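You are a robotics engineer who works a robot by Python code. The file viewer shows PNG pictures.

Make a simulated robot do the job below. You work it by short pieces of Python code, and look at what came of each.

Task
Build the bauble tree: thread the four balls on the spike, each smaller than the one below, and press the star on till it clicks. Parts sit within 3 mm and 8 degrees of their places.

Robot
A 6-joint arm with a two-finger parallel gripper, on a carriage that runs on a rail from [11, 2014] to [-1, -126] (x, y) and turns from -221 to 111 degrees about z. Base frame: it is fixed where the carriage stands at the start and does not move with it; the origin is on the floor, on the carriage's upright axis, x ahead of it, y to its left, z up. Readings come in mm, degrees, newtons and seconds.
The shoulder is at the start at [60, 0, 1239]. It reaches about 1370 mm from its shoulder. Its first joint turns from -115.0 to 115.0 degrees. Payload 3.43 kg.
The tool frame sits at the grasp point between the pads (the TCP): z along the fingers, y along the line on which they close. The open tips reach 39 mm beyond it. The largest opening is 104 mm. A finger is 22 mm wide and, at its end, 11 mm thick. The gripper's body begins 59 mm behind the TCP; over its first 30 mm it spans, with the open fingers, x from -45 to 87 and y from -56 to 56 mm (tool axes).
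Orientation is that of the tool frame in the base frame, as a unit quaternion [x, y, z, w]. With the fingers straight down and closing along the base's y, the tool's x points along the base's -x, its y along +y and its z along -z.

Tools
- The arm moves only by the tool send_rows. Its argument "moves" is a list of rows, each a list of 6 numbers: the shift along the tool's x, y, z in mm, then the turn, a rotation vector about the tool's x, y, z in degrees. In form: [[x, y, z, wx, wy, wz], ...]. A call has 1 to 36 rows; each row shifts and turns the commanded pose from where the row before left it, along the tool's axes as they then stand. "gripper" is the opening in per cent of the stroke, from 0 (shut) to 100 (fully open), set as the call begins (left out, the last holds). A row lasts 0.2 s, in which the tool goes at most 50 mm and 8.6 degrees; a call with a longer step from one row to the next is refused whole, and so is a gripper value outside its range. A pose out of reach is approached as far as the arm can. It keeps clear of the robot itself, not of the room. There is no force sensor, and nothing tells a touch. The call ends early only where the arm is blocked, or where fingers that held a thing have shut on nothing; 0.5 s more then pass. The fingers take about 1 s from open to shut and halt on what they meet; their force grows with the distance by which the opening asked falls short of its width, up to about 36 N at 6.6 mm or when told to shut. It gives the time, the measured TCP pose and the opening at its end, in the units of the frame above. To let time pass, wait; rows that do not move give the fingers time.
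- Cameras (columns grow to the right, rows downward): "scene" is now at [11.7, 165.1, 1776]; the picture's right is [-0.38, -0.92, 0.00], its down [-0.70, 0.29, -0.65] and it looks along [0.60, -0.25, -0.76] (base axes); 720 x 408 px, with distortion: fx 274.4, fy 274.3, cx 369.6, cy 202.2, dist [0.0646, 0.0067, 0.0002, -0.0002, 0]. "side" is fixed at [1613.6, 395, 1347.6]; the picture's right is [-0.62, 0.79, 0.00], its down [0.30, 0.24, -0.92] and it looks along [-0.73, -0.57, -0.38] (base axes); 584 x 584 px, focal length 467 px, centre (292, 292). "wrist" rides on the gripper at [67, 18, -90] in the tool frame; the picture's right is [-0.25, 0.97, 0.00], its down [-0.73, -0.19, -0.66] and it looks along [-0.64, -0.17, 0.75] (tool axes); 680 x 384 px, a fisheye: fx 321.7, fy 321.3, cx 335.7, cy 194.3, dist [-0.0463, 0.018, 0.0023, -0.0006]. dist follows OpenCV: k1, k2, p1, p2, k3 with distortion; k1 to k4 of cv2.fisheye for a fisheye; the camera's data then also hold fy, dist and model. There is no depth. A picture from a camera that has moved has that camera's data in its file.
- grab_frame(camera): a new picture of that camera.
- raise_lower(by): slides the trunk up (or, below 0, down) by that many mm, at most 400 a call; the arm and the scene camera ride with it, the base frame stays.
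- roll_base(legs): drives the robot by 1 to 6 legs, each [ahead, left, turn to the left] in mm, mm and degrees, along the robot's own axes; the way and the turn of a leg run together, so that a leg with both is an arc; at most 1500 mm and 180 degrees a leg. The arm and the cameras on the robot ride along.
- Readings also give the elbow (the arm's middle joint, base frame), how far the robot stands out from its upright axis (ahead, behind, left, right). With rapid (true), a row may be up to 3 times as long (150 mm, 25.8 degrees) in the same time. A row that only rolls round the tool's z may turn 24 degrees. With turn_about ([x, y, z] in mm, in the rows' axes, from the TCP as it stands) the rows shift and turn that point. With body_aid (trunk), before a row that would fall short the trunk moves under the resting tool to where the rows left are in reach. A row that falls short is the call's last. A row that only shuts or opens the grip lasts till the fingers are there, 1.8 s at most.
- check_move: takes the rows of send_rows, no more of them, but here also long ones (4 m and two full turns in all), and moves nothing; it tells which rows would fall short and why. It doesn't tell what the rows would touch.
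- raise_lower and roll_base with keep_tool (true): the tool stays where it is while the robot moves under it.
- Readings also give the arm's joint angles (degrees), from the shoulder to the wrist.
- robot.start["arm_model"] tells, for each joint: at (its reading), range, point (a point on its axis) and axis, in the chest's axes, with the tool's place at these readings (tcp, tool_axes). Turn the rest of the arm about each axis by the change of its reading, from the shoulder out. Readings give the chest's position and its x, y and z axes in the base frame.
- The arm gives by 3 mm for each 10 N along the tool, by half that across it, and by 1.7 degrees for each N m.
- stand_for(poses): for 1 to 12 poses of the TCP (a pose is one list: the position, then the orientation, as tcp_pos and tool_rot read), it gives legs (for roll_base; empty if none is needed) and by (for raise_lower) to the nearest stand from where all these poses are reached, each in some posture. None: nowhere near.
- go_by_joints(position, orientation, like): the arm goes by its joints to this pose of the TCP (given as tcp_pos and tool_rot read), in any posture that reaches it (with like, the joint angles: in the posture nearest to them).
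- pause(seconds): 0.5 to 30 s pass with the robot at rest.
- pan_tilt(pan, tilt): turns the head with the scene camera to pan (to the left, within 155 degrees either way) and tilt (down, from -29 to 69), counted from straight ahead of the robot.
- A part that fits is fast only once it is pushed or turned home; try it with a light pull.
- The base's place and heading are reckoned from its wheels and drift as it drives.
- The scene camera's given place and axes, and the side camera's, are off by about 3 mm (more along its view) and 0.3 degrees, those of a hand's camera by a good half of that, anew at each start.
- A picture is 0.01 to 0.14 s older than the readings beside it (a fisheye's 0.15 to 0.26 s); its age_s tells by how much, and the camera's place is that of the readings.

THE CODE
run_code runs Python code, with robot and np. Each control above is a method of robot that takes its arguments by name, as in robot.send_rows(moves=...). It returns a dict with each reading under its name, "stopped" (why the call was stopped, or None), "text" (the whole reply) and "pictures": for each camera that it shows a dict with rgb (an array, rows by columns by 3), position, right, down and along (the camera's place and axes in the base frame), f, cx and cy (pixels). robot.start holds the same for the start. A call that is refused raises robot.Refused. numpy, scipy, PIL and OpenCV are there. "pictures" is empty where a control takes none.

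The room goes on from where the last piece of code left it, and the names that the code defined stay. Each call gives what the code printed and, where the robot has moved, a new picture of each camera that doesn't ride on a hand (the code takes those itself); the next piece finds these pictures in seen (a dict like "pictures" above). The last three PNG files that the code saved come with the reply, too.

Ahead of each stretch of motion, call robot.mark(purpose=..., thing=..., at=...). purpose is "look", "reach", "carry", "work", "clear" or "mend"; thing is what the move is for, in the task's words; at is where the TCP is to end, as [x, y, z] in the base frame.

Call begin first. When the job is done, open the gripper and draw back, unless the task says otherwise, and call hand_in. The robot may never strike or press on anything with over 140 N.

Request:
begin()

```text
The code runs in /workdir/runs/start0.
clock: 0.0
tcp_pos: [639.4, 209.5, 1091.3]
tool_rot: [0.0, 1.0, 0.0, 0.0]
width: 103.9
joint angles: [-20.0, 39.0, 0.0, 128.6, 0.0, 12.4, 20.0]
elbow: [502.4, 160.9, 1746.2]
trunk travel left (down, up): [-854.0, 136.0]
robot x, y, heading: [-2.4, -0.2, -0.0]
stands out: [704.0, 251.0, 2244.0, 357.0]
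chest position: [-1.0, 0.7, 1239.5]
chest axes: [[1.0, 0.0, 0.0], [0.0, 1.0, 0.0], [0.0, 0.0, 1.0]]
head pan, tilt: [-22.4, 49.5]
at 0 s; pictures: scene, side
```

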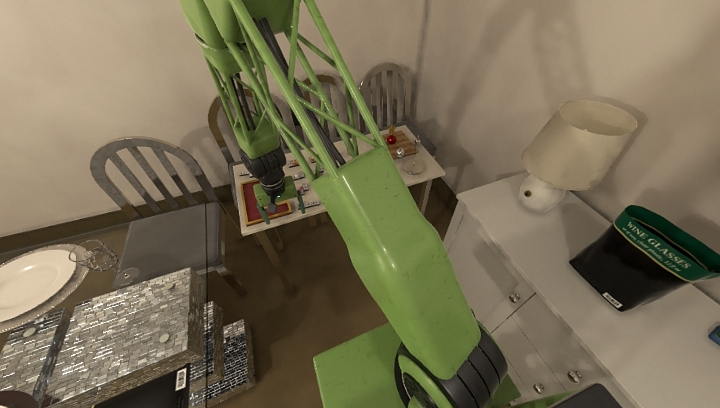

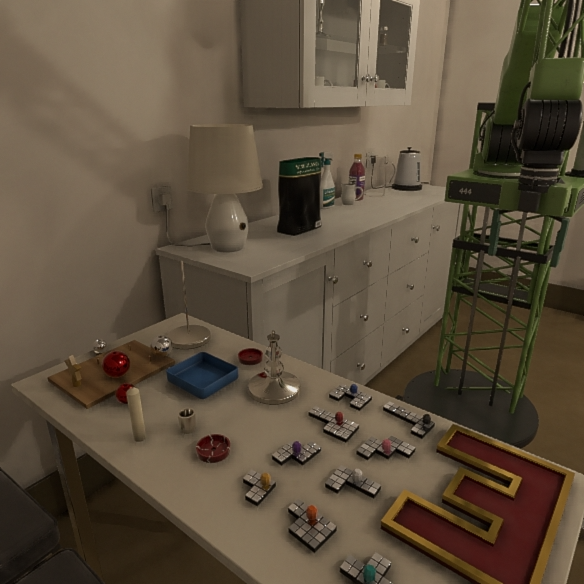

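```python
import cv2, json
from PIL import Image
s=robot.start
for k,v in s.items():
    if k!='pictures': print(k, v)
for c,p in s['pictures'].items():
    print(c,{k:v for k,v in p.items() if k!='rgb'})
def crop(p,box,z,name):
    im=Image.fromarray(p['rgb'] if isinstance(p,dict) else p).crop(box)
    im=im.resize((int(im.width*z),int(im.height*z)),Image.BICUBIC); im.save(name)
crop(s['pictures']['side'],(30,240,260,450),5,'a.png')
crop(s['pictures']['scene'],(340,100,460,200),8,'b.png')
w=robot.grab_frame(camera='wrist')
print(w.keys())
Image.fromarray(w['pictures']['wrist']['rgb']).save('c.png')
```

```text
stopped None
text clock: 0.0
tcp_pos: [639.4, 209.5, 1091.3]
tool_rot: [0.0, 1.0, 0.0, 0.0]
width: 103.9
joint angles: [-20.0, 39.0, 0.0, 128.6, 0.0, 12.4, 20.0]
elbow: [502.4, 160.9, 1746.2]
trunk travel left (down, up): [-854.0, 136.0]
robot x, y, heading: [-2.4, -0.2, -0.0]
stands out: [704.0, 251.0, 2244.0, 357.0]
chest position: [-1.0, 0.7, 1239.5]
chest axes: [[1.0, 0.0, 0.0], [0.0, 1.0, 0.0], [0.0, 0.0, 1.0]]
head pan, tilt: [-22.4, 49.5]
clock 0.0
tcp_pos [639.4, 209.5, 1091.3]
tool_rot [0.0, 1.0, 0.0, 0.0]
width 103.9
joint angles [-20.0, 39.0, 0.0, 128.6, 0.0, 12.4, 20.0]
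elbow [502.4, 160.9, 1746.2]
trunk travel left (down, up) [-854.0, 136.0]
robot x, y, heading [-2.4, -0.2, -0.0]
stands out [704.0, 251.0, 2244.0, 357.0]
chest position [-1.0, 0.7, 1239.5]
chest axes [[1.0, 0.0, 0.0], [0.0, 1.0, 0.0], [0.0, 0.0, 1.0]]
head pan, tilt [-22.4, 49.5]
arm_model {'at': [-19.96, 39.05, 0.0, 128.57, -0.01, 12.38, 19.97], 'range': [[-112.0, 112.0], [-18.0, 155.0], [0.0, 0.0], [2.0, 147.0], [-164.0, 164.0], [-115.0, 115.0], [-172.0, 172.0]], 'point': [[60.0, 0.0, -100.0], [60.0, 0.0, 0.0], [182.6, 44.5, 160.8], [502.4, 160.7, 506.6], [574.7, 186.9, 372.8], [637.7, 209.8, 67.3], [637.7, 209.8, -2.7]], 'axis': [[0.0, 0.0, -1.0], [-0.3413, 0.9399, 0.0], [0.0, 0.0, 0.0], [-0.3413, 0.9399, 0.0], [0.2015, 0.0732, -0.9768], [-0.3416, 0.9399, -0.0001], [0.0001, 0.0, -1.0]], 'slides': [False, False, False, False, False, False, False], 'tcp': [637.7, 209.8, -147.2], 'tool_axes': [[-1.0, 0.0, -0.0001], [0.0, 1.0, 0.0], [0.0001, 0.0, -1.0]]}
scene {'position': array([  11.7,  165.1, 1776. ]), 'right': array([-0.3819, -0.9242,  0.    ]), 'down': array([-0.7024,  0.2902, -0.6499]), 'along': array([ 0.6006, -0.2482, -0.76  ]), 'f': 274.4, 'cx': 369.6, 'cy': 202.2, 'fy': 274.3, 'dist': array([ 0.0646,  0.0067,  0.0002, -0.0002,  0.    ]), 'model': 'radial', 'age_s': 0.05}
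wrist {'position': array([ 570.5,  226.1, 1181.8]), 'right': array([ 2.525e-01,  9.676e-01, -6.000e-04]), 'down': array([ 0.7302, -0.1901,  0.6563]), 'along': array([ 0.6349, -0.1662, -0.7545]), 'f': 321.7, 'cx': 335.7, 'cy': 194.3, 'fy': 321.3, 'dist': array([-0.0463,  0.018 ,  0.0023, -0.0006]), 'model': 'fisheye', 'age_s': 0.259}
side {'position': array([1613.6,  395. , 1347.6]), 'right': array([-0.6155,  0.7881,  0.    ]), 'down': array([ 0.3012,  0.2352, -0.9241]), 'along': array([-0.7283, -0.5688, -0.3822]), 'f': 467.0, 'cx': 292.0, 'cy': 292.0, 'age_s': 0.038}
dict_keys(['stopped', 'text', 'taken', 'pictures'])
at 0 s; pictures: a.png, b.png, c.png
```

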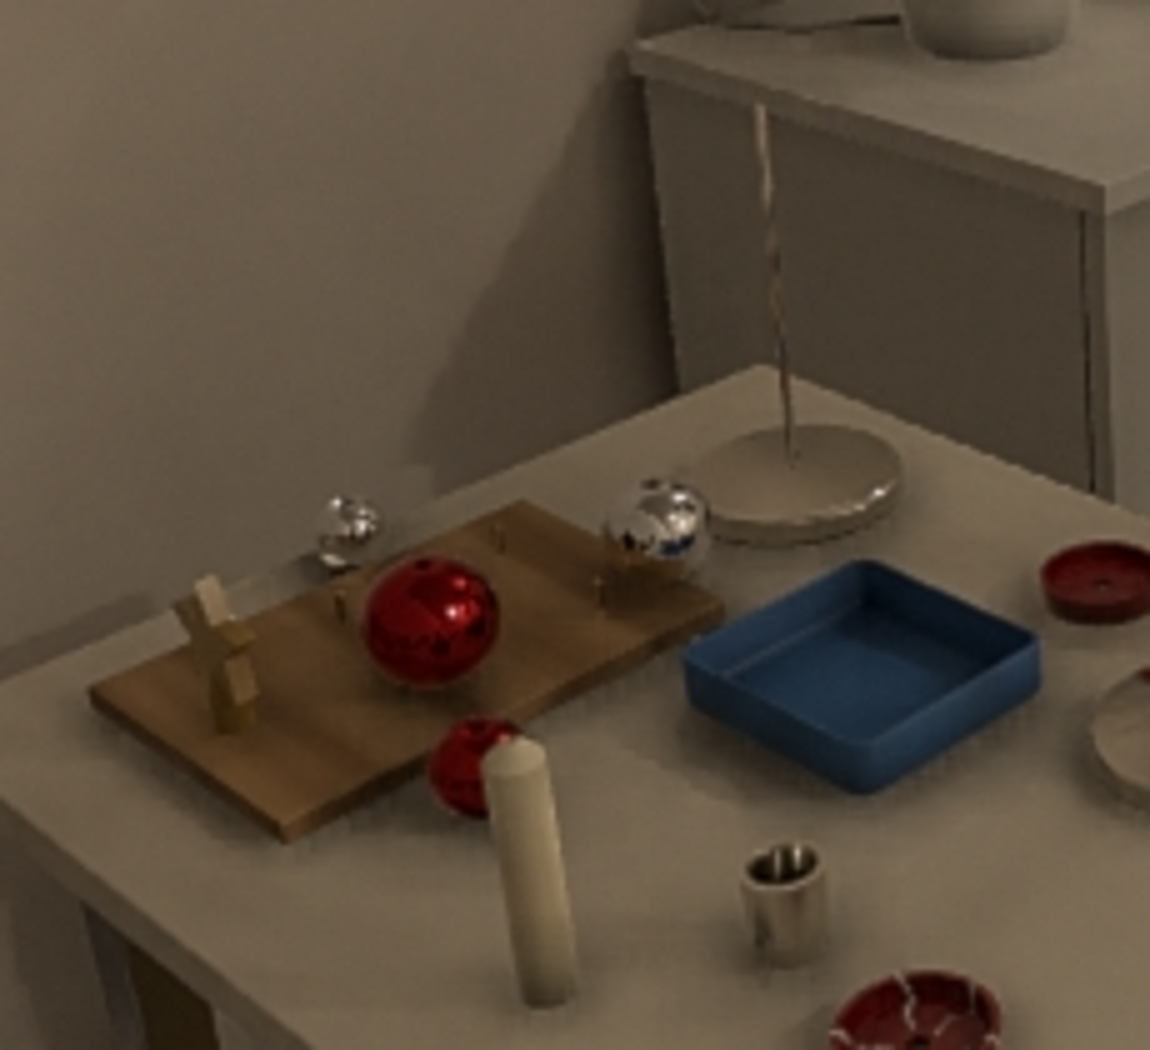

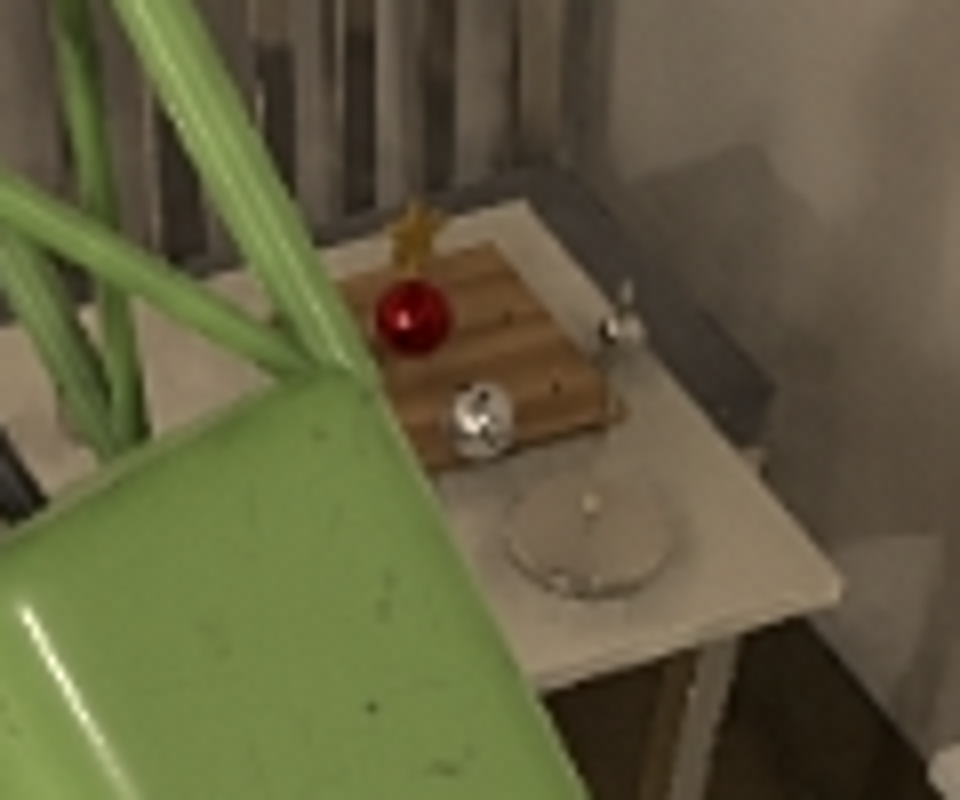

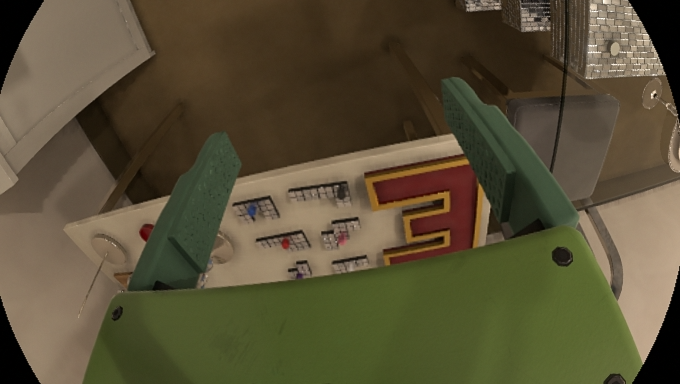

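```python
from scipy.spatial.transform import Rotation as Rot
from scipy.optimize import least_squares
np.set_printoptions(precision=2,suppress=True)
def K(p): return np.array([[p['f'],0,p['cx']],[0,p.get('fy',p['f']),p['cy']],[0,0,1.]])
def Rc(p): return np.array([p['right'],p['down'],p['along']],float)
def ray(p,uv):
    uv=np.array(uv,float).reshape(-1,1,2)
    m=p.get('model')
    if m=='fisheye': n=cv2.fisheye.undistortPoints(uv,K(p),np.array(p['dist'],float))
    elif m: n=cv2.undistortPoints(uv,K(p),np.array(p['dist'],float))
    else: n=cv2.undistortPoints(uv,K(p),None)
    n=n.reshape(-1,2); d=np.c_[n,np.ones(len(n))]@Rc(p)
    d/=np.linalg.norm(d,axis=1)[:,None]
    return d[0] if len(d)==1 else d
def proj(p,X):
    X=np.array(X,float).reshape(-1,3); c=(X-p['position'])@Rc(p).T
    m=p.get('model')
    if m=='fisheye':
        r=np.hypot(c[:,0],c[:,1]); th=np.arctan2(r,c[:,2]); k=p['dist']
        td=th*(1+k[0]*th**2+k[1]*th**4+k[2]*th**6+k[3]*th**8)
        n=c[:,:2]*(td/np.maximum(r,1e-9))[:,None]
        uv=n*[p['f'],p['fy']]+[p['cx'],p['cy']]
    else:
        uv=cv2.projectPoints(c,np.zeros(3),np.zeros(3),K(p),np.array(p['dist'],float) if m else None)[0].reshape(-1,2)
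    return uv[0] if len(uv)==1 else uv
def tri(obs):
    A=np.zeros((3,3));b=np.zeros(3)
    for p,uv in obs:
        d=ray(p,uv);M=np.eye(3)-np.outer(d,d);A+=M;b+=M@p['position']
    X=np.linalg.solve(A,b)
    return X,[np.round(proj(p,X)-uv,2) for p,uv in obs]
def onz(p,uv,z):
    d=ray(p,uv); return p['position']+d*((z-p['position'][2])/d[...,2])[...,None]
S0=s['pictures']['side'];C0=s['pictures']['scene'];W0=w['pictures']['wrist']
a=lambda x,y:(30+x/5-.5,240+y/5-.5)
b=lambda x,y:(340+x/8-.5,100+y/8-.5)
for n,u,v in [('bigred',a(431,622),b(413,317)),('silver',a(657,530),b(482,420)),('small',a(350,527),b(622,328)),('star',a(217,640),b(415,235)),('spike foot',a(792,460),b(590,520)),('spiketop',a(761,106),b(628,283)),('table corner',a(762,366),b(842,580)),('board',a(522,502),b(625,413)),('board2',a(90,690),b(492,241))]:
    print(n,*tri([(S0,u),(C0,v)]))
crop(W0,(50,200,170,330),7,'c.png')
```

```text
bigred [1159.72 -442.31  817.82] [array([0.23, 0.24]), array([ 0.06, -0.1 ])]
silver [1043.41 -439.56  813.23] [array([0.17, 0.18]), array([ 0.06, -0.08])]
small [1114.35 -588.34  795.98] [array([-0.14, -0.14]), array([-0.04,  0.1 ])]
star [1233.66 -478.43  830.23] [array([0.57, 0.58]), array([ 0.12, -0.25])]
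spike foot [ 939.16 -468.57  798.48] [array([0.12, 0.14]), array([ 0.05, -0.06])]
spiketop [ 937.68 -467.34  987.73] [array([0.43, 0.52]), array([ 0.15, -0.29])]
table corner [ 844.93 -607.82  776.28] [array([0.25, 0.28]), array([ 0.11, -0.16])]
board [1040.69 -553.21  787.76] [array([0.65, 0.68]), array([ 0.21, -0.36])]
board2 [1257.44 -556.71  787.79] [array([0.19, 0.2 ]), array([ 0.04, -0.07])]
at 0 s; pictures: c.png
```

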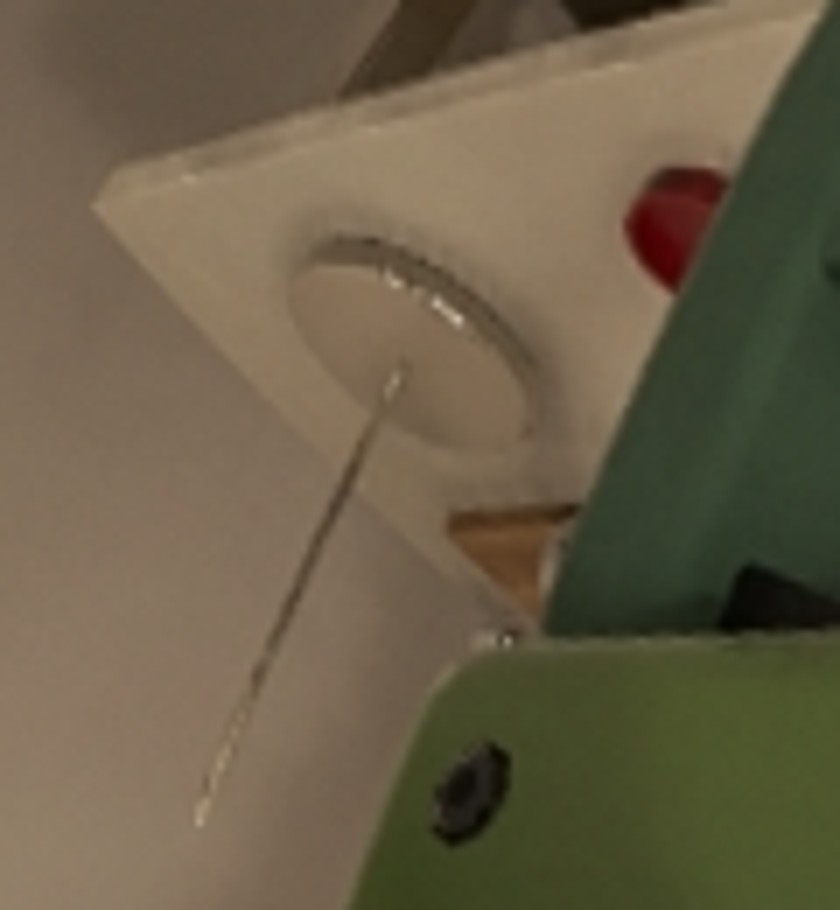

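```python
def cropg(p,box,z,name=None,gamma=0.7,interp=Image.LANCZOS):
    arr=p['rgb'] if isinstance(p,dict) else p
    arr=(255*(arr/255.)**gamma).astype(np.uint8)
    im=Image.fromarray(arr).crop(box)
    im=im.resize((int(im.width*z),int(im.height*z)),interp)
    if name: im.save(name)
    return im
def avg(cam,n=6):
    ps=[robot.grab_frame(camera=cam)['pictures'][cam] for i in range(n)]
    p=dict(ps[-1]); p['rgb']=np.mean([q['rgb'].astype(float) for q in ps],0).round().astype(np.uint8)
    p['sd']=np.std([q['rgb'].astype(float) for q in ps],0).mean()
    return p
S=avg('side'); print(S['sd'])
cropg(S,(55,325,185,415),10,'a.png')
cropg(S,(100,300,340,480),5,'b.png')
for n,uv,z in [('midred',a(480,766),798),('peg1',a(342,620),788),('peg2',a(501,553),788),('peg3',a(600,607),788),('candle foot',a(550,992),777),('cup',a(790,945),777),('starfoot',a(234,722),788),
 ('board',a(90,690),788),('board',a(285,830),788),('board',a(724,604),788),('board',a(522,502),788),('tray',a(865,795),777),('tray',a(690,700),777),('tray',a(1038,685),777),('candlestick',(274,387),785),('reddish',(250,357),785)]:
    print(n,onz(S,uv,z))
```

```text
0.6621466465363197
midred [1194.02 -360.28  798.  ]
peg1 [1158.   -524.35  788.  ]
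peg2 [1076.79 -520.58  788.  ]
peg3 [1078.27 -440.91  788.  ]
candle foot [1245.16 -245.14  777.  ]
cup [1174.01 -196.68  777.  ]
starfoot [1231.9  -484.53  788.  ]
board [1257.47 -557.33  788.  ]
board [1259.24 -396.67  788.  ]
board [1041.27 -397.89  788.  ]
board [1039.87 -557.03  788.  ]
tray [1092.36 -246.1   777.  ]
tray [1091.88 -360.02  777.  ]
tray [ 988.96 -247.76  777.  ]
candlestick [ 978.85 -149.    785.  ]
reddish [ 918.62 -273.46  785.  ]
at 0 s; pictures: a.png, b.png
```

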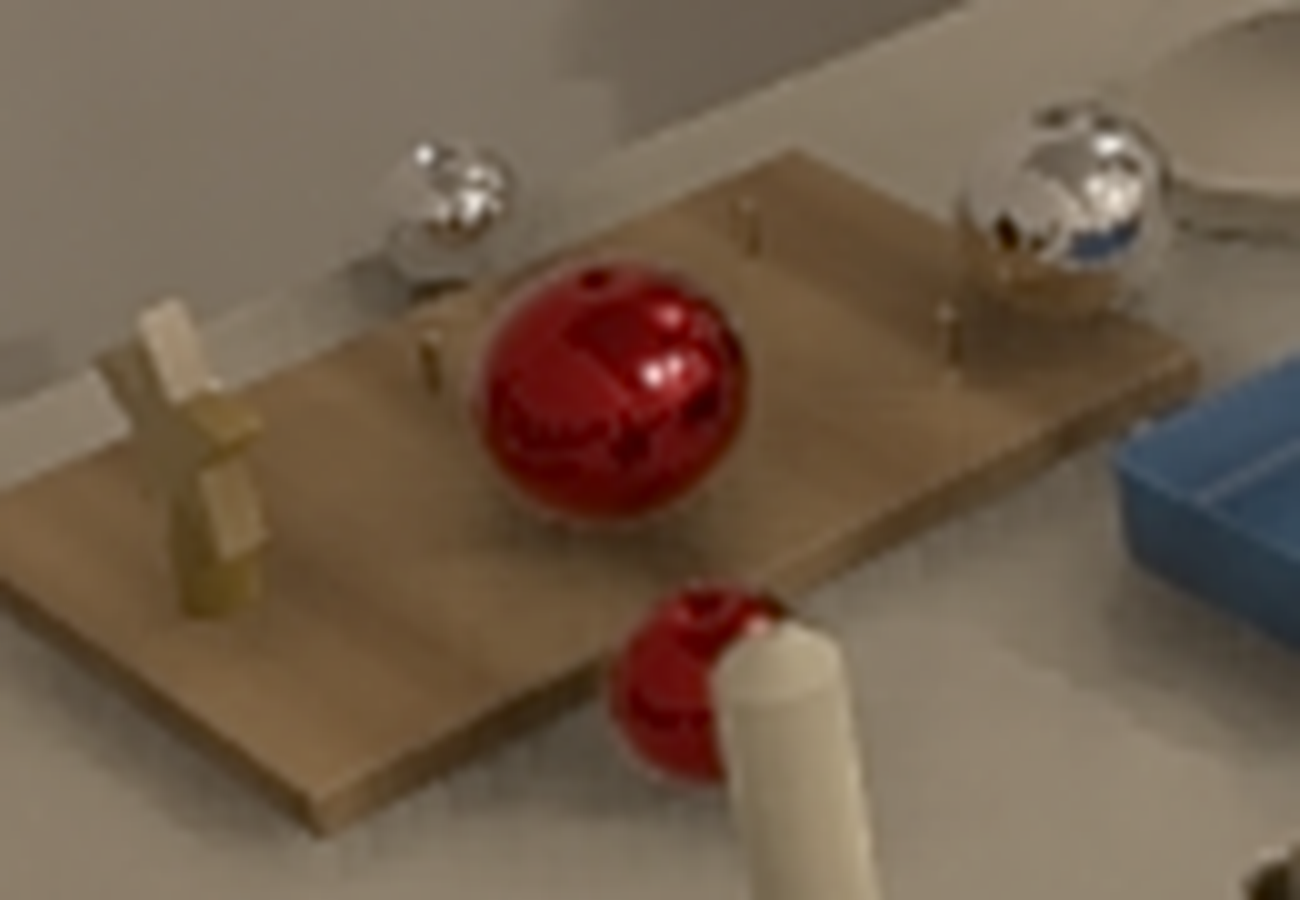

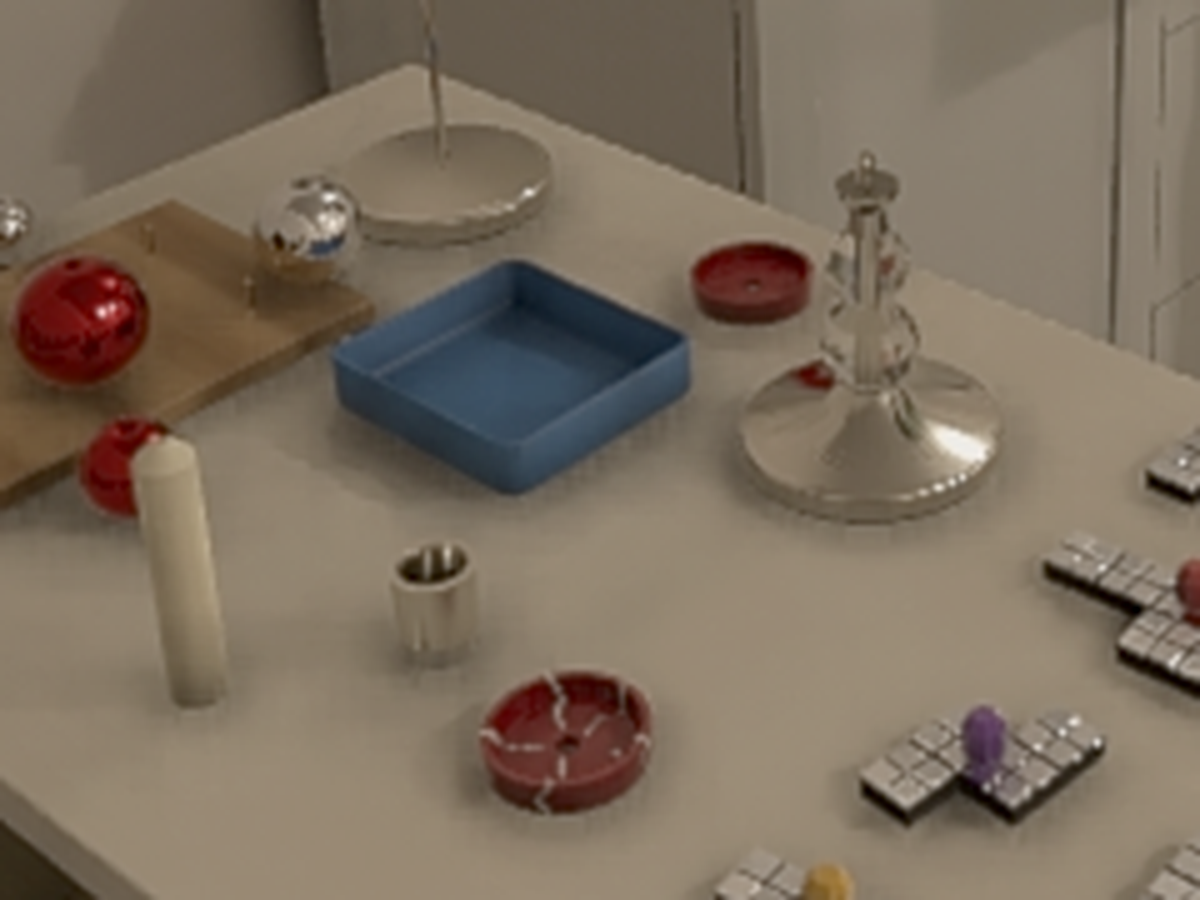

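```python
am=s['arm_model']; q0=np.array(am['at']); PT=np.array(am['point']); AX=np.array(am['axis']); RG=np.array(am['range'])
J=[0,1,3,4,5,6]
def fk(q,chest=(-1,0.7,1239.5)):
    R=np.eye(3);t=np.zeros(3);pts=[]
    for i in range(7):
        pts.append(R@PT[i]+t+chest)
        if i==2: continue
        Ri=Rot.from_rotvec(AX[i]/np.linalg.norm(AX[i])*np.radians(q[i]-q0[i])).as_matrix()
        t=t+R@(PT[i]-Ri@PT[i]); R=R@Ri
    return R@np.array(am['tcp'])+t+chest, R@np.array(am['tool_axes']).T, np.array(pts)
def ik(P,R,qi=None,chest=(-1,0.7,1239.5)):
    qi=q0.copy() if qi is None else np.array(qi,float)
    def full(x): q=np.zeros(7);q[J]=x;return q
    def f(x):
        p,r,_=fk(full(x),chest); return np.r_[p-P,300*Rot.from_matrix(r@R.T).as_rotvec()]
    o=least_squares(f,np.clip(qi[J],RG[J,0]+.01,RG[J,1]-.01),bounds=(RG[J,0],RG[J,1]))
    return full(o.x),np.linalg.norm(o.fun)
def ori(yaw,pitch):
    # fingers point along yaw, pitch below the level; the camera side (+x) is underneath
    y,p=np.radians([yaw,pitch])
    z=np.array([np.cos(y)*np.cos(p),np.sin(y)*np.cos(p),-np.sin(p)]); yy=np.array([-np.sin(y),np.cos(y),0])
    return np.c_[np.cross(yy,z),yy,z]
def segd(a,b,P):
    t=np.clip((P-a)@(b-a)/((b-a)@(b-a)),0,1); return np.linalg.norm(P-(a+np.outer(t,b-a)),axis=1).min()
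spk=np.array([[938,-468,z] for z in range(790,990,4)],float)
for ch in [(-1,.7,1239.5),(-1,.7,1100),(-1,-120,1239.5)]:
  print(ch)
  for n,c,yaw,pit in [('big',(1159,-441,818),-55,50),('silver',(1043,-440,813),-55,50),('mid',(1194,-360,798),-45,52),('small',(1114,-588,795),-75,50),('small',(1114,-588,795),-65,55),('small',(1114,-588,795),-85,50),('star',(1232,-482,835),0,50),('star',(1232,-482,835),0,40),('star',(1232,-482,835),-45,40),('spike top',(938,-468,1025),-55,50),('spike bot',(938,-468,820),-55,50)]:
    R=ori(yaw,pit);P=np.array(c)-R[:,2]*24
    q,e=ik(P,R,[20,70,0,50,0,20,0],ch); pts=fk(q,ch)[2]
    print(n,yaw,pit,q.round(0),round(e,1),'forearm-spike',round(segd(pts[4],pts[5],spk)),'hand',round(segd(pts[5],P,spk)))
cropg(S,(440,0,584,300),4,'a.png')
cropg(C0,(170,0,370,240),5,'b.png')
print(proj(S,fk(q0)[2]),proj(S,fk(q0)[0]));print(proj(C0,fk(q0)[2]))
```

```text
(-1, 0.7, 1239.5)
big -55 50 [ 17.  83.   0.  50. -61.  27.  89.] 0.0 forearm-spike 197 hand 197
silver -55 50 [  19.   75.    0.   75. -100.   22.  130.] 0.0 forearm-spike 155 hand 102
mid -45 52 [ 14.  84.   0.  48. -54.  23.  77.] 0.0 forearm-spike 251 hand 257
small -75 50 [ 23.  92.   0.  29. -48.  43.  83.] 0.0 forearm-spike 95 hand 139
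small -65 55 [ 25.  89.   0.  34. -40.  35.  69.] 0.0 forearm-spike 82 hand 118
small -85 50 [ 23.  99.   0.  10. -42.  58.  81.] 4.5 forearm-spike 99 hand 161
star 0 50 [ 25.  93.   0.  19.  30.  34. -45.] 0.0 forearm-spike 94 hand 145
star 0 40 [ 26.  89.   0.  33.  64.  22. -79.] 0.0 forearm-spike 70 hand 112
star -45 40 [ 19.  90.   0.  33. -64.  22.  79.] 0.0 forearm-spike 175 hand 201
spike top -55 50 [  23.   56.    0.   95. -107.   21.  134.] 0.0 forearm-spike 270 hand 59
spike bot -55 50 [  23.   71.    0.   90. -128.   25.  156.] 0.0 forearm-spike 154 hand 15
(-1, 0.7, 1100)
big -55 50 [ 17.  73.   0.  56. -55.  29.  82.] 0.0 forearm-spike 196 hand 197
silver -55 50 [ 19.  65.   0.  79. -88.  22. 116.] 0.0 forearm-spike 155 hand 102
mid -45 52 [ 14.  74.   0.  55. -49.  25.  71.] 0.0 forearm-spike 250 hand 257
small -75 50 [ 23.  80.   0.  41. -48.  43.  83.] 0.0 forearm-spike 95 hand 139
small -65 55 [ 25.  78.   0.  44. -39.  36.  67.] 0.0 forearm-spike 80 hand 118
small -85 50 [ 23.  84.   0.  30. -45.  54.  86.] 0.0 forearm-spike 105 hand 165
star 0 50 [ 25.  81.   0.  33.  31.  33. -46.] 0.0 forearm-spike 96 hand 145
star 0 40 [ 26.  79.   0.  43.  61.  23. -76.] 0.0 forearm-spike 68 hand 112
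star -45 40 [ 19.  79.   0.  43. -61.  23.  76.] 0.0 forearm-spike 174 hand 201
spike top -55 50 [ 23.  47.   0.  94. -80.  20. 105.] 0.0 forearm-spike 270 hand 59
spike bot -55 50 [  23.   61.    0.   94. -116.   22.  143.] 0.0 forearm-spike 154 hand 15
(-1, -120, 1239.5)
big -55 50 [ 11.  80.   0.  58. -69.  29. 103.] 0.0 forearm-spike 195 hand 197
silver -55 50 [  12.   74.    0.   81. -102.   26.  139.] 0.0 forearm-spike 155 hand 102
mid -45 52 [  8.  82.   0.  54. -63.  25.  92.] 0.0 forearm-spike 247 hand 257
small -75 50 [ 17.  85.   0.  47. -58.  40. 101.] 0.0 forearm-spike 101 hand 139
small -65 55 [ 19.  83.   0.  51. -53.  31.  88.] 0.0 forearm-spike 90 hand 118
small -85 50 [ 17.  88.   0.  38. -52.  50. 102.] 0.0 forearm-spike 112 hand 165
star 0 50 [ 20.  84.   0.  44.  43.  18. -57.] 0.0 forearm-spike 115 hand 145
star 0 40 [  20.   83.    0.   51.   98.   15. -111.] 0.0 forearm-spike 81 hand 112
star -45 40 [ 13.  85.   0.  46. -81.  25. 103.] 0.0 forearm-spike 174 hand 201
spike top -55 50 [  16.   54.    0.  101. -108.   25.  142.] 0.0 forearm-spike 270 hand 59
spike bot -55 50 [  16.   70.    0.   96. -126.   30.  162.] 0.0 forearm-spike 154 hand 15
[[ 502.12  172.1 ]
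 [ 507.86  137.95]
 [ 523.53   77.07]
 [ 587.62 -155.87]
 [ 579.51  -73.93]
 [ 547.88  123.65]
 [ 539.91  164.07]] [524.93 240.03]
[[ 437.91  371.98]
 [ 448.65  360.3 ]
 [ 399.91  261.61]
 [ 194.8  -107.49]
 [ 221.7    25.29]
 [ 261.46  155.65]
 [ 269.15  175.23]]
at 0 s; pictures: a.png, b.png
```

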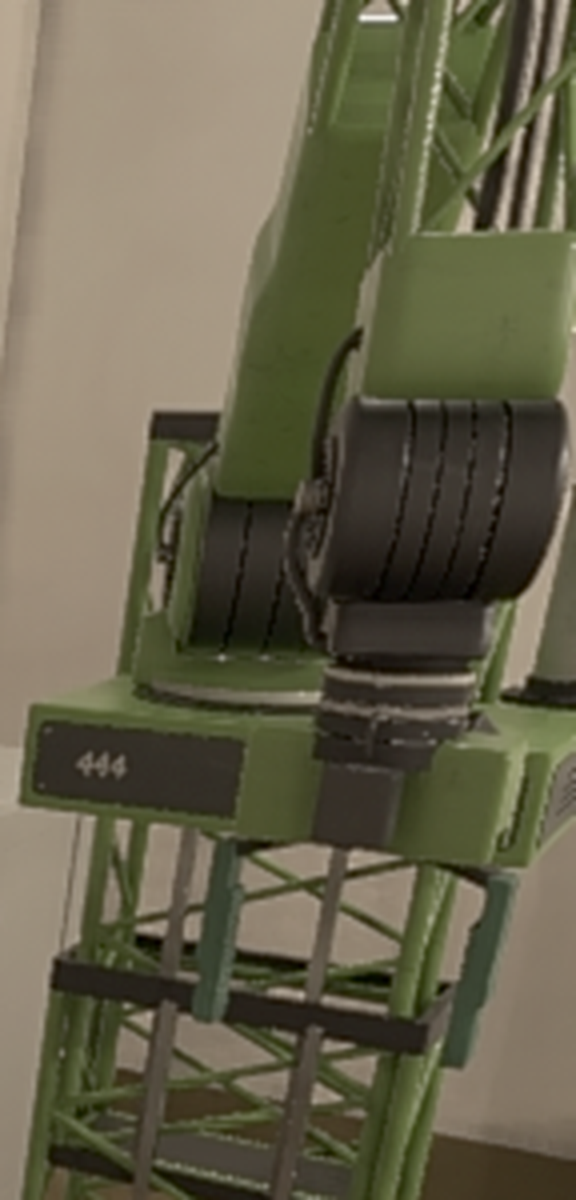

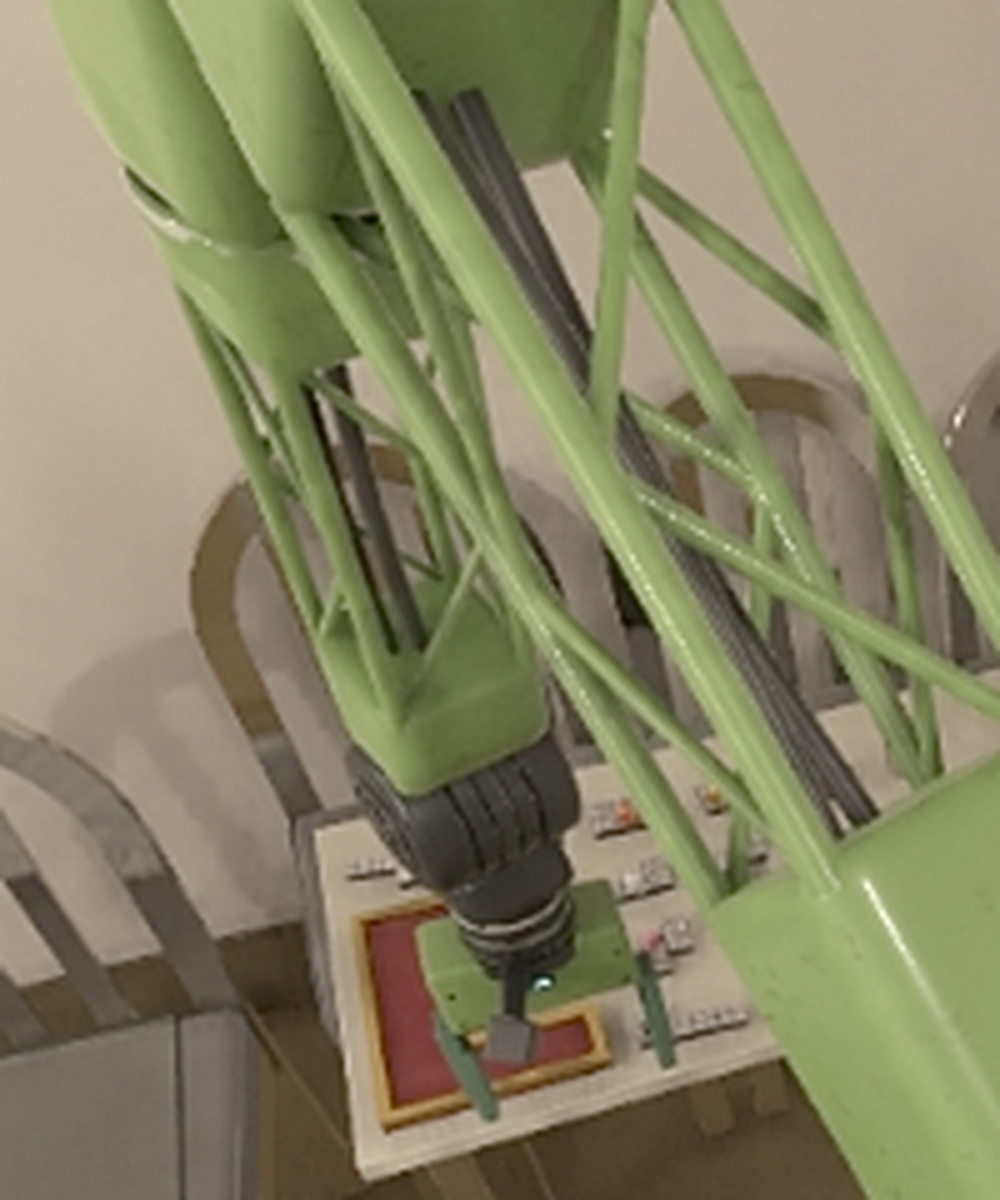

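```python
from scipy.interpolate import PchipInterpolator
cmdP=np.array(s['tcp_pos'],float); cmdR=Rot.from_quat(s['tool_rot']).as_matrix()
LOG=[]
def plan(wps,R1=None,v=42,vr=7,rad=40,rs=(0,1),acc=14):
    pts=[cmdP.copy()]+[np.array(x,float) for x in wps]
    # round the corners
    dense=[pts[0]]
    for i in range(1,len(pts)-1):
        a_,b_,c_=pts[i-1],pts[i],pts[i+1]
        rr=rad[i-1] if np.ndim(rad) else rad
        la,lc=np.linalg.norm(a_-b_),np.linalg.norm(c_-b_)
        p0=b_+(a_-b_)/la*min(rr,la/2);p2=b_+(c_-b_)/lc*min(rr,lc/2)
        for t in np.linspace(0,1,15): dense.append((1-t)**2*p0+2*t*(1-t)*b_+t*t*p2)
    dense.append(pts[-1]);dense=np.array(dense)
    L=np.r_[0,np.cumsum(np.linalg.norm(np.diff(dense,axis=0),axis=1)+1e-9)]
    R1=cmdR if R1 is None else R1
    rv=Rot.from_matrix(R1@cmdR.T).as_rotvec()
    n=1
    while True:
        k=np.arange(n)+.5; m=max(v/acc,.5)
        sp=np.minimum(np.minimum(k,n-k)/m,1); u=np.cumsum(sp)/sp.sum()
        P=np.c_[[np.interp(u*L[-1],L,dense[:,j]) for j in range(3)]].T
        ur=np.clip((u-rs[0])/(rs[1]-rs[0]),0,1)
        Rs=[Rot.from_rotvec(rv*x).as_matrix()@cmdR for x in ur]
        if np.diff(np.r_[0,u]).max()*L[-1]<=v and np.diff(np.r_[0,ur]).max()*np.degrees(np.linalg.norm(rv))<=vr: break
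        n+=1
    rows=[];p,r=cmdP,cmdR
    for Pn,Rn in zip(P,Rs):
        rows.append([float(x) for x in np.r_[r.T@(Pn-p),np.degrees(Rot.from_matrix(r.T@Rn).as_rotvec())]]);p,r=Pn,Rn
    return rows,P,Rs
def rep(r):
    Rm=Rot.from_quat(r['tool_rot']).as_matrix()
    print('stopped',r['stopped'],'t',r['clock'],'tcp',r['tcp_pos'],'meas-cmd',np.array(r['tcp_pos'])-cmdP,'rot err',np.degrees(Rot.from_matrix(Rm@cmdR.T).as_rotvec()),'w',r['width'],'q',r['joint angles'],'chest',r['chest position'])
def go(wps,R1=None,grip=None,**kw):
    global cmdP,cmdR,last
    rows,P,Rs=plan(wps,R1,**kw)
    assert len(rows)<=36,len(rows)
    r=robot.send_rows(moves=rows,**({} if grip is None else {'gripper':grip}))
    cmdP,cmdR=P[-1].copy(),Rs[-1].copy(); last=r; LOG.append((cmdP.copy(),cmdR.copy(),r)); rep(r)
    return r
def gripto(g):
    global last
    r=robot.send_rows(moves=[[0]*6],gripper=g); last=r; LOG.append((cmdP.copy(),cmdR.copy(),r)); rep(r); return r
V={}
def snap(n):
    p=avg('wrist',4); p['cmdP']=cmdP.copy();p['cmdR']=cmdR.copy();p['tcp']=np.array(last['tcp_pos']);p['R']=Rot.from_quat(last['tool_rot']).as_matrix();p['side']=avg('side',4);p['width']=last['width']
    V[n]=p; return p
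RA=ori(-55,50)
big=np.array([1159,-441.5,817.5])
rows,P,Rs=plan([(1020,-265,1010)],RA)
print(len(rows),robot.check_move(moves=rows)['text'])
robot.mark(purpose='reach',thing='largest ball (red)',at=list(big-RA[:,2]*20))
r=go([(1020,-265,1010)],RA,grip=80)
p=snap('v1'); cropg(p,(0,0,680,384),2.4,None).rotate(180).save('a.png')
print(r['text'])
```

```text
18 every row is in reach
stopped None t 4.1 tcp [1018.6, -264.6, 1012.6] meas-cmd [-1.4  0.4  2.6] rot err [0.15 0.15 0.17] w 82.5 q [9.8, 59.5, 0.0, 89.9, -89.7, 26.9, 127.2] chest [-0.8, 0.8, 1239.5]
clock: 4.1
tcp_pos: [1018.6, -264.6, 1012.6]
tool_rot: [0.433, 0.835, -0.157, 0.302]
width: 82.5
joint angles: [9.8, 59.5, 0.0, 89.9, -89.7, 26.9, 127.2]
elbow: [670.8, -105.0, 1548.6]
joints allow a turn about the tool's z of: [40.0, -300.0]
trunk travel left (down, up): [-854.0, 136.0]
robot x, y, heading: [-2.4, -0.2, -0.0]
stands out: [1078.0, 251.0, 2244.0, 357.0]
chest position: [-0.8, 0.8, 1239.5]
chest axes: [[1.0, 0.0001, -0.0001], [-0.0001, 1.0, -0.0001], [0.0001, 0.0001, 1.0]]
head pan, tilt: [-22.5, 49.5]
at 4 s; pictures: scene, side, a.png
```

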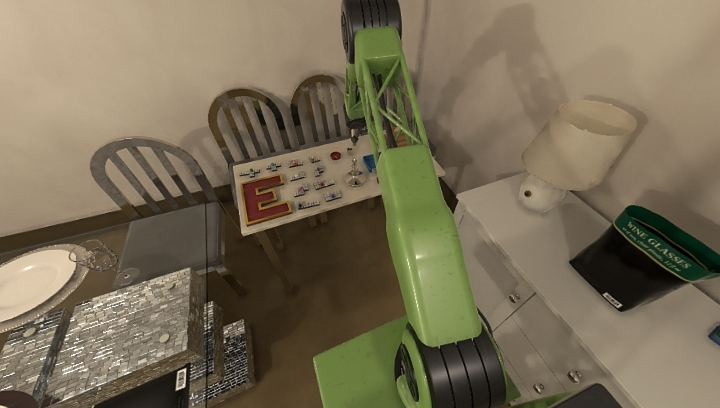

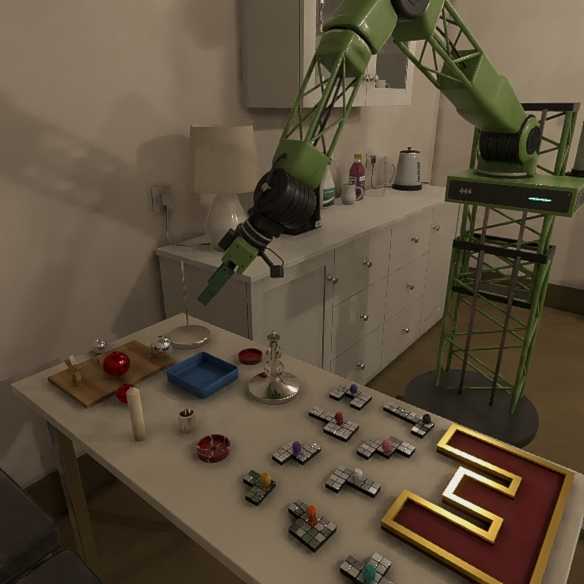

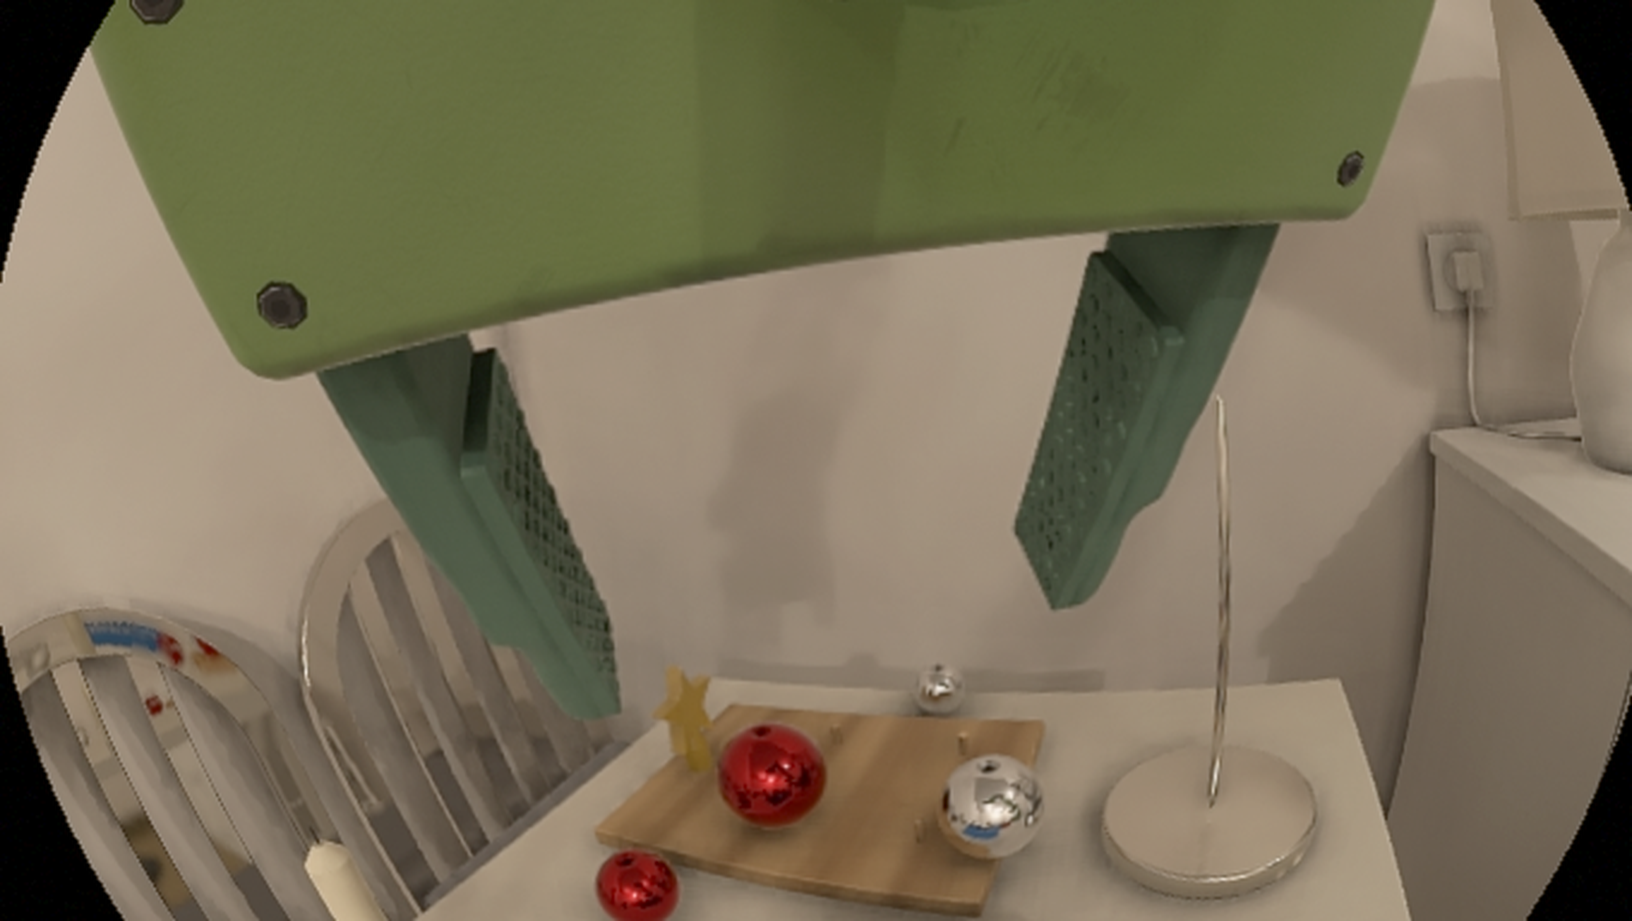

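```python
from scipy.ndimage import map_coordinates, gaussian_filter1d
from PIL import ImageDraw
def view(p,X,half,N=600):
    # upright pinhole view centred on X, covering +-half mm at X
    X=np.array(X,float);d=X-p['position'];D=np.linalg.norm(d);d=d/D
    r=np.cross(d,[0,0,1]);r/=np.linalg.norm(r);dn=np.cross(d,r)
    g=(np.arange(N)-(N-1)/2)*2*half/N
    P=X+g[None,:,None]*r+g[:,None,None]*dn
    uv=proj(p,P.reshape(-1,3)).reshape(N,N,2).astype(np.float32)
    im=cv2.remap(p['rgb'],uv[...,0],uv[...,1],cv2.INTER_CUBIC)
    return dict(rgb=im,position=p['position'],right=r,down=dn,along=d,f=D*N/2/half,cx=(N-1)/2,cy=(N-1)/2)
def limb(p,C,r,ang):
    d=np.array(C)-p['position'];D=np.linalg.norm(d);d=d/D
    e1=np.cross(d,[0,0,1]);e1/=np.linalg.norm(e1);e2=np.cross(e1,d)
    r=np.asarray(r,float);rr=D*np.tan(np.arcsin(r/D))
    return C+(rr*np.cos(ang))[...,None]*e1+(rr*np.sin(ang))[...,None]*e2
def edges(p,C,r,w=4,n=120,red=False,arc=None,thr=0):
    ang=np.linspace(0,2*np.pi,n,endpoint=False)
    if arc: ang=np.concatenate([np.radians(np.arange(a0,a1,360/n)) for a0,a1 in arc])
    rs=np.linspace(r-w,r+w,61)
    P=limb(p,C,rs[None,:],ang[:,None]);uv=proj(p,P.reshape(-1,3))
    im=p['rgb'].astype(float)
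    chs=[im[...,0]-im[...,1]*1.15] if red==True else [im[...,1]] if red=='g' else [im[...,k] for k in range(3)]
    g=sum(gaussian_filter1d(map_coordinates(c,[uv[:,1],uv[:,0]],order=3,mode='nearest').reshape(len(ang),-1),1.5,axis=1,order=1)**2 for c in chs)**.5
    k=g[:,3:-3].argmax(1)+3; st=g[np.arange(len(ang)),k]
    e=uv.reshape(len(ang),-1,2)[np.arange(len(ang)),k]
    ok=(e[:,0]>1)&(e[:,1]>1)&(e[:,0]<im.shape[1]-2)&(e[:,1]<im.shape[0]-2)&(st>thr*np.median(st))
    return e[ok]
def cone(p,e,tol=0.5):
    d=ray(p,e);best=None;rng=np.random.default_rng(0);t=tol/p['f']
    for i in range(600):
        x=np.linalg.lstsq(d[rng.choice(len(d),3,replace=False)],np.ones(3),rcond=None)[0];n=np.linalg.norm(x)
        if n<=1: continue
        res=np.arccos(np.clip(d@x/n,-1,1))-np.arccos(1/n);sc=np.exp(-(res/t)**2).sum()
        if best is None or sc>best[0]: best=(sc,x)
    x=best[1]
    for i in range(4):
        n=np.linalg.norm(x);res=np.arccos(np.clip(d@x/n,-1,1))-np.arccos(1/n);m=abs(res)<t*1.5
        x=np.linalg.lstsq(d[m],np.ones(m.sum()),rcond=None)[0]
    n=np.linalg.norm(x);return x/n,np.arccos(1/n),m
def show(vs,name,cols=3,gamma=.75):
    ims=[]
    for v in vs:
        im=Image.fromarray((255*(v['rgb']/255.)**gamma).astype(np.uint8));dr=ImageDraw.Draw(im)
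        for P,col in v.get('ov',[]):
            for u in np.reshape(proj(v,P),(-1,2)): dr.ellipse([u[0]-1.2,u[1]-1.2,u[0]+1.2,u[1]+1.2],fill=col)
        ims.append(im)
    N=ims[0].width;cols=min(cols,len(ims));o=Image.new('RGB',(N*cols,N*((len(ims)+cols-1)//cols)))
    for i,im in enumerate(ims): o.paste(im,(i%cols*N,i//cols*N))
    o.save(name)
def fitball(p,C,r,w=5,**kw):
    C=np.array(C,float)
    for ww in (w,max(w/2,2.2*np.linalg.norm(C-p['position'])/p['f'])):
        e=edges(p,C,r,ww,**kw);d,al,m=cone(p,e);D=np.linalg.norm(C-p['position']);C=p['position']+d*D;r=D*np.sin(al)
    v=view(p,C,r*1.5,450);v['ov']=[(p['position']+ray(p,e[m])*D,'lime'),(C,'cyan'),(C+[0,0,r*.985],'cyan')]
    return dict(d=d,al=al,C=C,r=r,n=m.sum(),v=v,uv=proj(p,C))
B={'big':[big,29],'silver':[np.array([1043,-440,813.]),25],'mid':[np.array([1194,-360,798.]),21],'small':[np.array([1114,-588,795.]),17.5]}
p=V['v1'];vs=[];vs2=[]
for n,(C,r) in B.items():
    red='g' if n in('big','mid') else False
    f=fitball(p,C,r,7,red=red);g=fitball(S,C,r,6,red=red,**({'arc':[(60,270)]} if n=='mid' else {}))
    print(n,f['C'],round(f['r'],2),f['n'],g['C'],round(g['r'],2),g['n'],*tri([(p,f['uv']),(S,g['uv'])]));vs.append(f['v']);vs2.append(g['v'])
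show(vs+vs2,'a.png',4)
show([view(p,(1232,-482,822),50),view(p,(938,-468,985),20),view(p,(938,-468,790),70),view(S,(1232,-482,822),50),view(S,(938,-468,985),20),view(S,(938,-468,790),70)],'b.png')
cropg(p['side'],(180,160,340,320),6,'c.png')
```

```text
big [1160.68 -441.55  819.03] 27.34 118 [1159.41 -442.51  818.75] 27.22 113 [1160.22 -440.93  819.59] [array([-0.01,  0.04]), array([0.03, 0.05])]
silver [1046.88 -439.59  813.82] 24.68 81 [1042.39 -436.83  808.72] 20.27 78 [1045.58 -434.69  813.76] [array([-0.12, -2.78]), array([-0.77, -1.09])]
mid [1195.57 -358.51  798.27] 19.72 85 [1193.93 -359.54  797.42] 19.11 66 [1194.93 -357.88  798.76] [array([-0.01, -0.15]), array([-0.04, -0.04])]
small [1116.17 -586.09  792.99] 16.22 71 [1119.89 -589.95  793.18] 14.0 84 [1118.25 -592.61  790.41] [array([-0.04,  0.64]), array([0.2 , 0.41])]
at 4 s; pictures: a.png, b.png, c.png
```

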